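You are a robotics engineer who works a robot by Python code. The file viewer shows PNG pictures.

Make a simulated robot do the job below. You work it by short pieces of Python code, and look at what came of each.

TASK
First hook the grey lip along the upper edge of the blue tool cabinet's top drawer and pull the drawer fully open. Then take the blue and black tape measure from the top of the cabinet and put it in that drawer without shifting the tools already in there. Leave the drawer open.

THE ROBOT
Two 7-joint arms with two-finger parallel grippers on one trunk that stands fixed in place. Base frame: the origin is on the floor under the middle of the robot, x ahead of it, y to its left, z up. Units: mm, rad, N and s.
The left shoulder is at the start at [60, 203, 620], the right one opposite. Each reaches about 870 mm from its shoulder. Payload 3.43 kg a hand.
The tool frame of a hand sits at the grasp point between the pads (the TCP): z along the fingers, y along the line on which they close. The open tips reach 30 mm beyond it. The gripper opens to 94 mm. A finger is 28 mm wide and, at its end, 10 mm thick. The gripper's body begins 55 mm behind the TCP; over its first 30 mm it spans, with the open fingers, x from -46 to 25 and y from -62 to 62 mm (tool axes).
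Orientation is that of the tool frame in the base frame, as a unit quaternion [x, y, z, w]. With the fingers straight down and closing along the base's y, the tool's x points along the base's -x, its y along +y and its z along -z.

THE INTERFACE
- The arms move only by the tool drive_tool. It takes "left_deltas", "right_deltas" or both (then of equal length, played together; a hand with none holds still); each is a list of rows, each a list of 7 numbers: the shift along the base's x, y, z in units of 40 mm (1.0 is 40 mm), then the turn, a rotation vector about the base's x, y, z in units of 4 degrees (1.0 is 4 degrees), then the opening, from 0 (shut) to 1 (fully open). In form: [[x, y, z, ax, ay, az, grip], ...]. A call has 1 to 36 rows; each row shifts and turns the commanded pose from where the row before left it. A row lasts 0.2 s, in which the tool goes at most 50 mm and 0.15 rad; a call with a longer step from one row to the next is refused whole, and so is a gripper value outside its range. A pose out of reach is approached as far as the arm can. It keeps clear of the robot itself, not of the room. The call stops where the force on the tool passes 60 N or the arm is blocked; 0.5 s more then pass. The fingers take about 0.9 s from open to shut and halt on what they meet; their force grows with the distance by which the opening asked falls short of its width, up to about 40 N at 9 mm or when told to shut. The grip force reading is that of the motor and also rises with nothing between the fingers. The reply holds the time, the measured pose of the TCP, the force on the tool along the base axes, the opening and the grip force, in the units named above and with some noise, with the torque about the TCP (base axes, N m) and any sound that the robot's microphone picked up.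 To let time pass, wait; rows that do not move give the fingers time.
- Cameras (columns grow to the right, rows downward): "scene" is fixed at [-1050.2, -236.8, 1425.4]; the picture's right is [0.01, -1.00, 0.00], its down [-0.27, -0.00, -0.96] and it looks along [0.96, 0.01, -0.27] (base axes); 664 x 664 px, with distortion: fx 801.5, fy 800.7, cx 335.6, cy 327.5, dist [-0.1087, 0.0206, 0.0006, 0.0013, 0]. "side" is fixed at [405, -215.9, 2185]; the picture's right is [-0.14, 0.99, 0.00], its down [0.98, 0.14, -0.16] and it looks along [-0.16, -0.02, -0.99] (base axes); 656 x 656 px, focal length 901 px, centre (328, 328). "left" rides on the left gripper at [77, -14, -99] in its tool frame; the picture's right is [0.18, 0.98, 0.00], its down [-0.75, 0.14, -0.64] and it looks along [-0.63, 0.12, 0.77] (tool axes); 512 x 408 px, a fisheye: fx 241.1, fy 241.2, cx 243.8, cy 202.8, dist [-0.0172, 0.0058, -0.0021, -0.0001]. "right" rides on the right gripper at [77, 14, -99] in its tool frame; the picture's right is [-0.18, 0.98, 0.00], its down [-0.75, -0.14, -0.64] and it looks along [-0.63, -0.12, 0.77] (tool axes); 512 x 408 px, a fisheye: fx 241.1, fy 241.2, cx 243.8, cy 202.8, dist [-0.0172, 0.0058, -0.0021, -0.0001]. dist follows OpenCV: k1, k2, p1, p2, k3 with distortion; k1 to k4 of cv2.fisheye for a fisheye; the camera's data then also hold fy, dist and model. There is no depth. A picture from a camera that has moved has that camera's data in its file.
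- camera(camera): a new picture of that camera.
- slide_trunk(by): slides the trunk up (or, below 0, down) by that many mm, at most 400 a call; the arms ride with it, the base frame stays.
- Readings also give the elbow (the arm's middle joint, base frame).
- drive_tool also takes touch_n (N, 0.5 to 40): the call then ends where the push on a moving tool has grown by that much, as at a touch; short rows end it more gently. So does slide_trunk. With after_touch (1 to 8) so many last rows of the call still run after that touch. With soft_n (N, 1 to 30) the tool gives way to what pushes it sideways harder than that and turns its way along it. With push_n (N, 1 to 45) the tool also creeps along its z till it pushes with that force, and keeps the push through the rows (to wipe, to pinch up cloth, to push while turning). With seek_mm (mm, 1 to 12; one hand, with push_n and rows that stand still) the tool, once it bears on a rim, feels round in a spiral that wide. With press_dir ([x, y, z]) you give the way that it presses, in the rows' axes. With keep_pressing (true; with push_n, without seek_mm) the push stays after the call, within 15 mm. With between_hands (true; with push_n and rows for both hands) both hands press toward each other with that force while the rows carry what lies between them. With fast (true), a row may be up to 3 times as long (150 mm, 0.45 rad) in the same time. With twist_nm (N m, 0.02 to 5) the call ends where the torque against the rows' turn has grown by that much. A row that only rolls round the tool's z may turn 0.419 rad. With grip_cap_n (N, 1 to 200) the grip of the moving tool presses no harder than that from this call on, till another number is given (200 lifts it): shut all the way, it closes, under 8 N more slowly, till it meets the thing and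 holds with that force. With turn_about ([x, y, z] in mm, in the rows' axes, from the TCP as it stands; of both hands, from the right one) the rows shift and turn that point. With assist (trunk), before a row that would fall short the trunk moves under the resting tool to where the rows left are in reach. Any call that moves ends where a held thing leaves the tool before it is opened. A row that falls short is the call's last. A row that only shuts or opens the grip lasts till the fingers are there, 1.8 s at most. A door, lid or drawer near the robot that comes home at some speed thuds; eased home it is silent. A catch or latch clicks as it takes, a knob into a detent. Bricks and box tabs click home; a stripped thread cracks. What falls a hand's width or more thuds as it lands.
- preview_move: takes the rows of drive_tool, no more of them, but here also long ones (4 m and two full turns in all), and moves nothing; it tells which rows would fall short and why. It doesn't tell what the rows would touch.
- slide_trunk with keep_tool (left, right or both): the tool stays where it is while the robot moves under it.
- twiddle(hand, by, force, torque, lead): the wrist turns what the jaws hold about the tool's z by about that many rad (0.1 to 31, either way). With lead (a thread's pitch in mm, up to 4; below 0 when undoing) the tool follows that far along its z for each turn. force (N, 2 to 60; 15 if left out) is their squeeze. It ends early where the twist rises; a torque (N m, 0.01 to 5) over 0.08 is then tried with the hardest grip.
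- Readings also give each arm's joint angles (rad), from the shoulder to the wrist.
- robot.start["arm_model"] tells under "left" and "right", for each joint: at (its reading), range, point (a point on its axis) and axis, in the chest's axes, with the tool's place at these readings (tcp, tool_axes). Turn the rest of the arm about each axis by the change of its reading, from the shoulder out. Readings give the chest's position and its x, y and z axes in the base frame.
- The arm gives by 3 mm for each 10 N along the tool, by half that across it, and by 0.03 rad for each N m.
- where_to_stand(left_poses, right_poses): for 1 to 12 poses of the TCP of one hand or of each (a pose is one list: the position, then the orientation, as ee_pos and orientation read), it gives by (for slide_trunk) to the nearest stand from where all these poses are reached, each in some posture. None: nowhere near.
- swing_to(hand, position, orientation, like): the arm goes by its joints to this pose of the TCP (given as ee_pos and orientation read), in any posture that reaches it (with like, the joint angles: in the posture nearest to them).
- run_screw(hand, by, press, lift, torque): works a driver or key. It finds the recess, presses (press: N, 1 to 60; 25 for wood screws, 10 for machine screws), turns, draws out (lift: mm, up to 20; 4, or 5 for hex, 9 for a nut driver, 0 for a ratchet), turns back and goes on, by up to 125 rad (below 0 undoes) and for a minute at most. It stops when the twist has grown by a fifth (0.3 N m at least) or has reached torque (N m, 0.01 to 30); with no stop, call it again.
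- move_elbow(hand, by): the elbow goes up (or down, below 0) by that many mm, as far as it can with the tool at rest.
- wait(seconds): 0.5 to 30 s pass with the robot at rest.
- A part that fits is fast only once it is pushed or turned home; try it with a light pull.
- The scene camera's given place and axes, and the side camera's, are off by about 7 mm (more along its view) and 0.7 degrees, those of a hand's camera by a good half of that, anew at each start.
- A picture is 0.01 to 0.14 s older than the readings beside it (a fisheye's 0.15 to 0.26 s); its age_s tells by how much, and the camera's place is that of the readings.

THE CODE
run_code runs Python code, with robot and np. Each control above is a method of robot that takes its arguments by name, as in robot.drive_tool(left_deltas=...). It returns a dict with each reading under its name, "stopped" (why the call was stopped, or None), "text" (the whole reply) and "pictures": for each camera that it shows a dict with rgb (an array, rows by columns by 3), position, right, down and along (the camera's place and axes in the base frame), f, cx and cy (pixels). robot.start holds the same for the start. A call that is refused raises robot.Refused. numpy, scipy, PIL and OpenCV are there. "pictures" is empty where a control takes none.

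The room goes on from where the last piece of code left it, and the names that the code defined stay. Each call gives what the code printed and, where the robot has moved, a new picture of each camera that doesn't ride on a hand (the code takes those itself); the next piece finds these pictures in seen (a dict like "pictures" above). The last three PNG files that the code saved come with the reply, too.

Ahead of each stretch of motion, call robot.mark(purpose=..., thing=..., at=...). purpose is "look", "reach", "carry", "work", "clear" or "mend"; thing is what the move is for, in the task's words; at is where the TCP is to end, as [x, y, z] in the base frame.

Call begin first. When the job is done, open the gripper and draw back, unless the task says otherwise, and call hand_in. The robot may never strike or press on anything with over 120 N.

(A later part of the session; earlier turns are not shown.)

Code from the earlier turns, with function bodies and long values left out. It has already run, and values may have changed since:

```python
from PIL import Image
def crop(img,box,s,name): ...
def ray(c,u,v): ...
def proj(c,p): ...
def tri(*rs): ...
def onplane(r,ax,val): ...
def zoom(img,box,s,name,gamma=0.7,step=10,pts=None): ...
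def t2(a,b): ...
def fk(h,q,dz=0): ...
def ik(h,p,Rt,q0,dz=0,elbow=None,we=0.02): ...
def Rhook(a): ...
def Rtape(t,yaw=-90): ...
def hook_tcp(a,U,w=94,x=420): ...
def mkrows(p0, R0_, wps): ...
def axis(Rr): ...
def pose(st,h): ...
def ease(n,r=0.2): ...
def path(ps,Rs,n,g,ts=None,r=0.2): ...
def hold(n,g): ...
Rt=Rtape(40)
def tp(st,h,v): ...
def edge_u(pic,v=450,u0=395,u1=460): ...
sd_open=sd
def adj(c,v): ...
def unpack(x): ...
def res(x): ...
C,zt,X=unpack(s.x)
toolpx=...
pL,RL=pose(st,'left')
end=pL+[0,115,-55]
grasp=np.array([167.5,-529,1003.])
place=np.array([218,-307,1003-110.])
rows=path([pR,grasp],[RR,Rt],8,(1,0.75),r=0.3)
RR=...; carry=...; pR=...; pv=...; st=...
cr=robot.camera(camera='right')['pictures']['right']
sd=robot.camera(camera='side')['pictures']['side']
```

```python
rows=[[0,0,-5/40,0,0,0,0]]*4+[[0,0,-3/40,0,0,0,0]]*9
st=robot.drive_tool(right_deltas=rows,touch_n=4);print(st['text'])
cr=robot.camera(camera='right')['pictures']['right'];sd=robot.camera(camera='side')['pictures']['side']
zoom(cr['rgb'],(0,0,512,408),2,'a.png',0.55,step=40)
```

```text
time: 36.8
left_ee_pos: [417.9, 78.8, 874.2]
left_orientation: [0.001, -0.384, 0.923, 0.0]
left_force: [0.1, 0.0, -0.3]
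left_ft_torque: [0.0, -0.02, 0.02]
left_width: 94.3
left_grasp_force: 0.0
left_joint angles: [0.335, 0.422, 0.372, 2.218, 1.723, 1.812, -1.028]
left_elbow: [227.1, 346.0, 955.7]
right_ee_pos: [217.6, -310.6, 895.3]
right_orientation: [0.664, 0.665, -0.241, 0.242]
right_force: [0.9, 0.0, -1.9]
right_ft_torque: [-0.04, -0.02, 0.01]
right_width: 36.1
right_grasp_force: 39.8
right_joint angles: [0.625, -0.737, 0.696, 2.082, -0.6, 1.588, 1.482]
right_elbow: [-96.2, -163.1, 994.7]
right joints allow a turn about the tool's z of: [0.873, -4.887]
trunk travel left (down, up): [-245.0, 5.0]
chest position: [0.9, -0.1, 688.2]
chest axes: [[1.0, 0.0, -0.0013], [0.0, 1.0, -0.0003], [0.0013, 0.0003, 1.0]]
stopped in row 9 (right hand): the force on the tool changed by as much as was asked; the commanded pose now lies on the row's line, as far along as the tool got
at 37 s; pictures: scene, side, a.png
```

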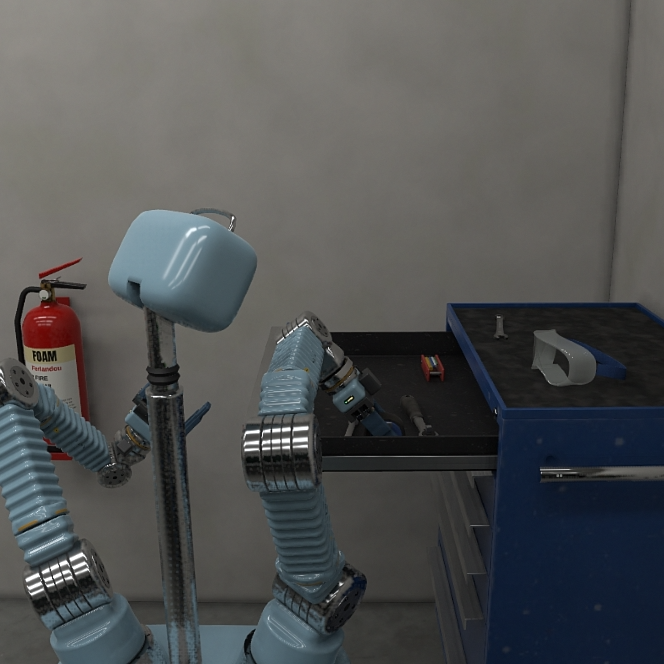

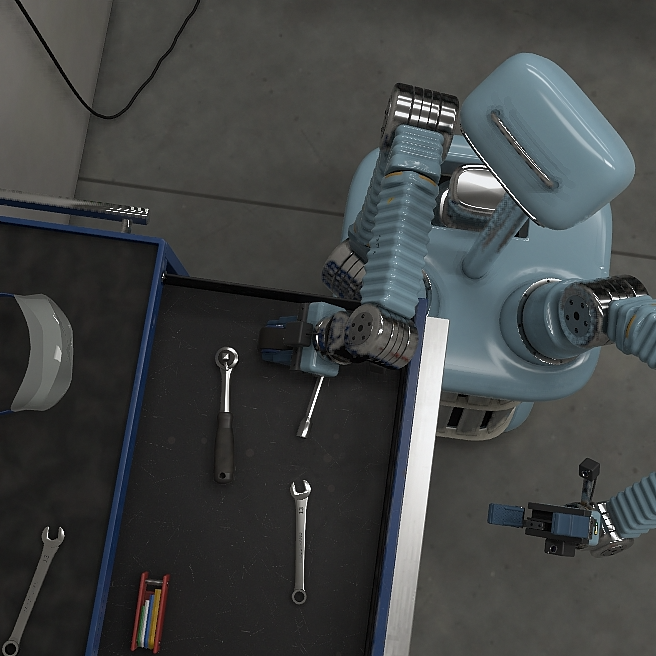

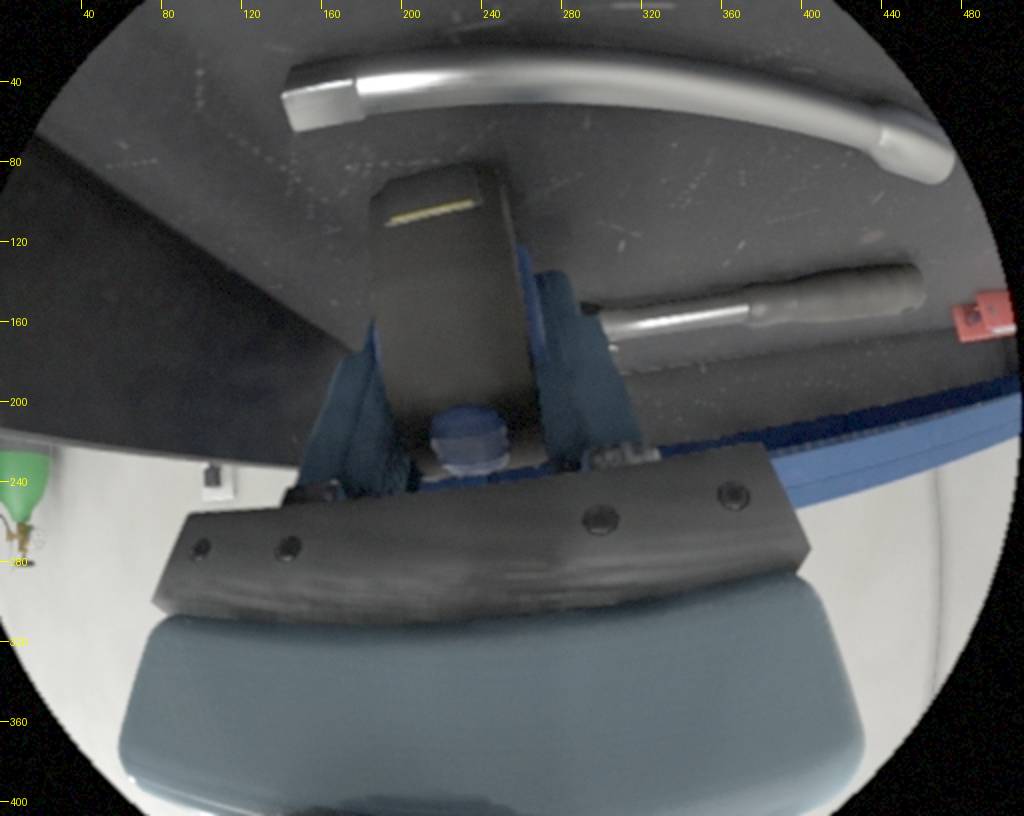

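```python
pR,RR=pose(st,'right');end=pR+[0,25,150]
up=path([pR,pR+[0,4,60],end],[RR]*3,9,0.68,r=0.3)
for i,g in zip((-3,-2,-1),(0.8,0.92,1.0)): up[i][6]=g
rows=hold(1,0.68)+up
pv=robot.preview_move(right_deltas=rows)['text'];print(pv)
if 'every row' in pv:
    robot.mark(purpose="clear",thing="blue and black tape measure",at=[float(v) for v in end])
    st=robot.drive_tool(right_deltas=rows);print(st['text'])
cr=robot.camera(camera='right')['pictures']['right'];sd=robot.camera(camera='side')['pictures']['side'];sc=robot.camera(camera='scene')['pictures']['scene']
zoom(cr['rgb'],(0,0,512,408),2,'a.png',0.55,step=40)
zoom(sc['rgb'],(300,310,520,490),4.5,'b.png',0.45,step=20)
d=np.abs(sd['rgb'].astype(int)-sd_open['rgb'].astype(int)).max(2)
Image.fromarray(np.hstack([(255*(sd['rgb'][200:,:470]/255.)**.6).astype(np.uint8),np.repeat(np.clip(d[200:,:470]*3,0,255).astype(np.uint8)[...,None],3,2)])).resize((1410,684)).save('c.png')
print(edge_u(sd,420,395,450),edge_u(sd_open,420,395,450))
```

```text
every row is in reach
time: 39.9
left_ee_pos: [417.9, 79.1, 874.2]
left_orientation: [0.001, -0.384, 0.923, 0.0]
left_force: [0.0, 0.7, 0.2]
left_ft_torque: [0.02, 0.0, 0.01]
left_width: 94.3
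left_grasp_force: 0.0
left_joint angles: [0.335, 0.422, 0.372, 2.218, 1.723, 1.812, -1.028]
left_elbow: [227.1, 346.0, 955.7]
right_ee_pos: [219.7, -283.3, 1047.5]
right_orientation: [0.662, 0.666, -0.243, 0.243]
right_force: [-0.2, -0.1, -0.1]
right_ft_torque: [-0.04, -0.01, -0.02]
right_width: 93.9
right_grasp_force: 0.0
right_joint angles: [0.993, -0.735, 0.824, 1.461, -0.518, 1.873, 1.084]
right_elbow: [-33.1, -117.8, 1008.9]
right joints allow a turn about the tool's z of: [0.175, -4.189]
trunk travel left (down, up): [-245.0, 5.0]
chest position: [1.0, 0.1, 688.2]
chest axes: [[1.0, 0.0, -0.0014], [0.0, 1.0, -0.0005], [0.0014, 0.0005, 1.0]]
436.81190864600325 436.81895984200133
at 40 s; pictures: scene, side, a.png, b.png, c.png
```

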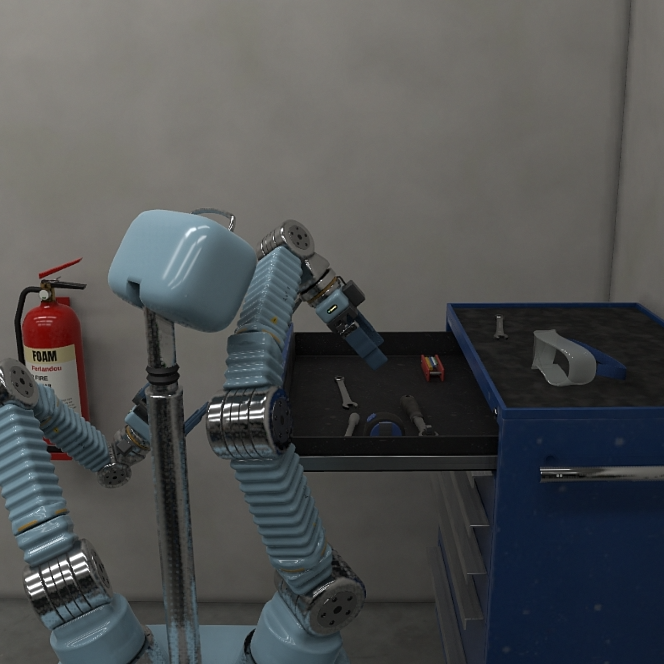

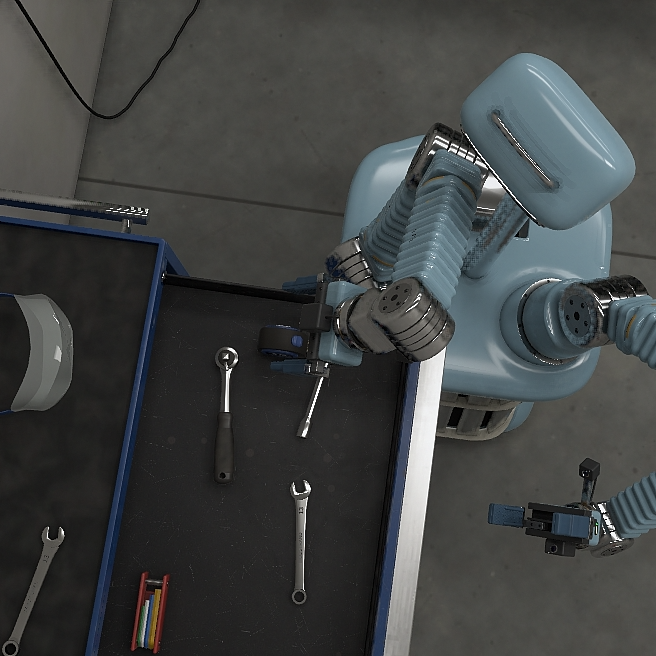

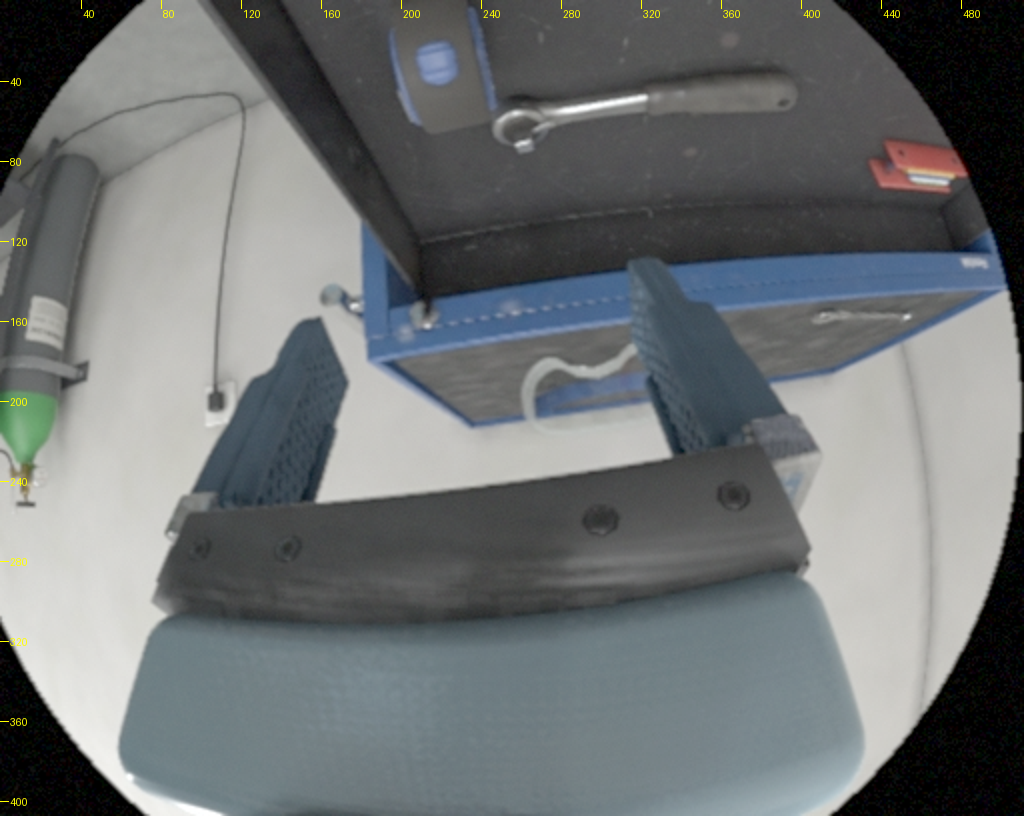

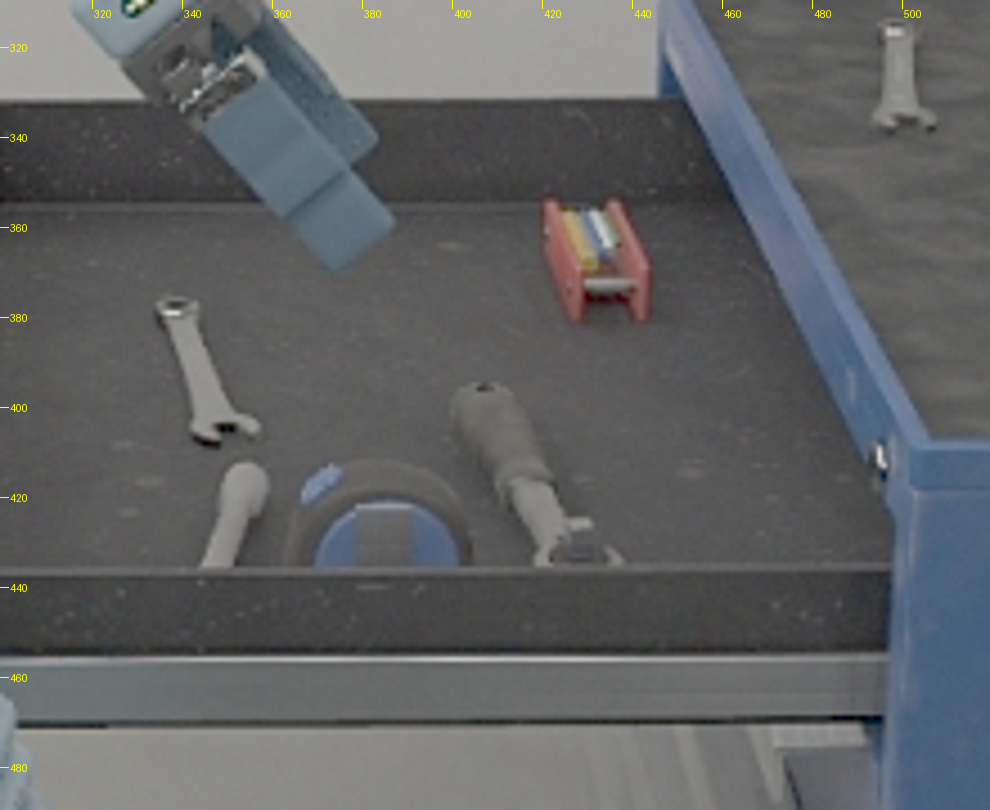

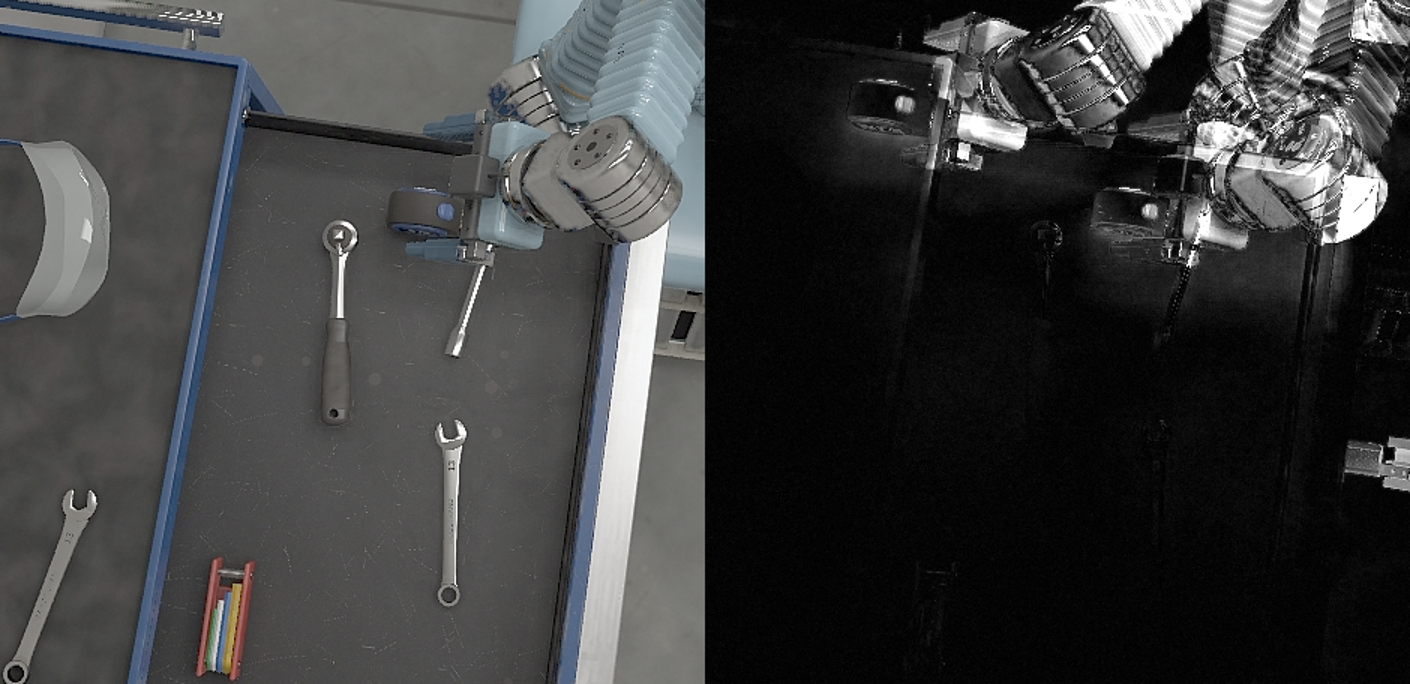

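Request:
hand_in()

```text
Handed in.
```

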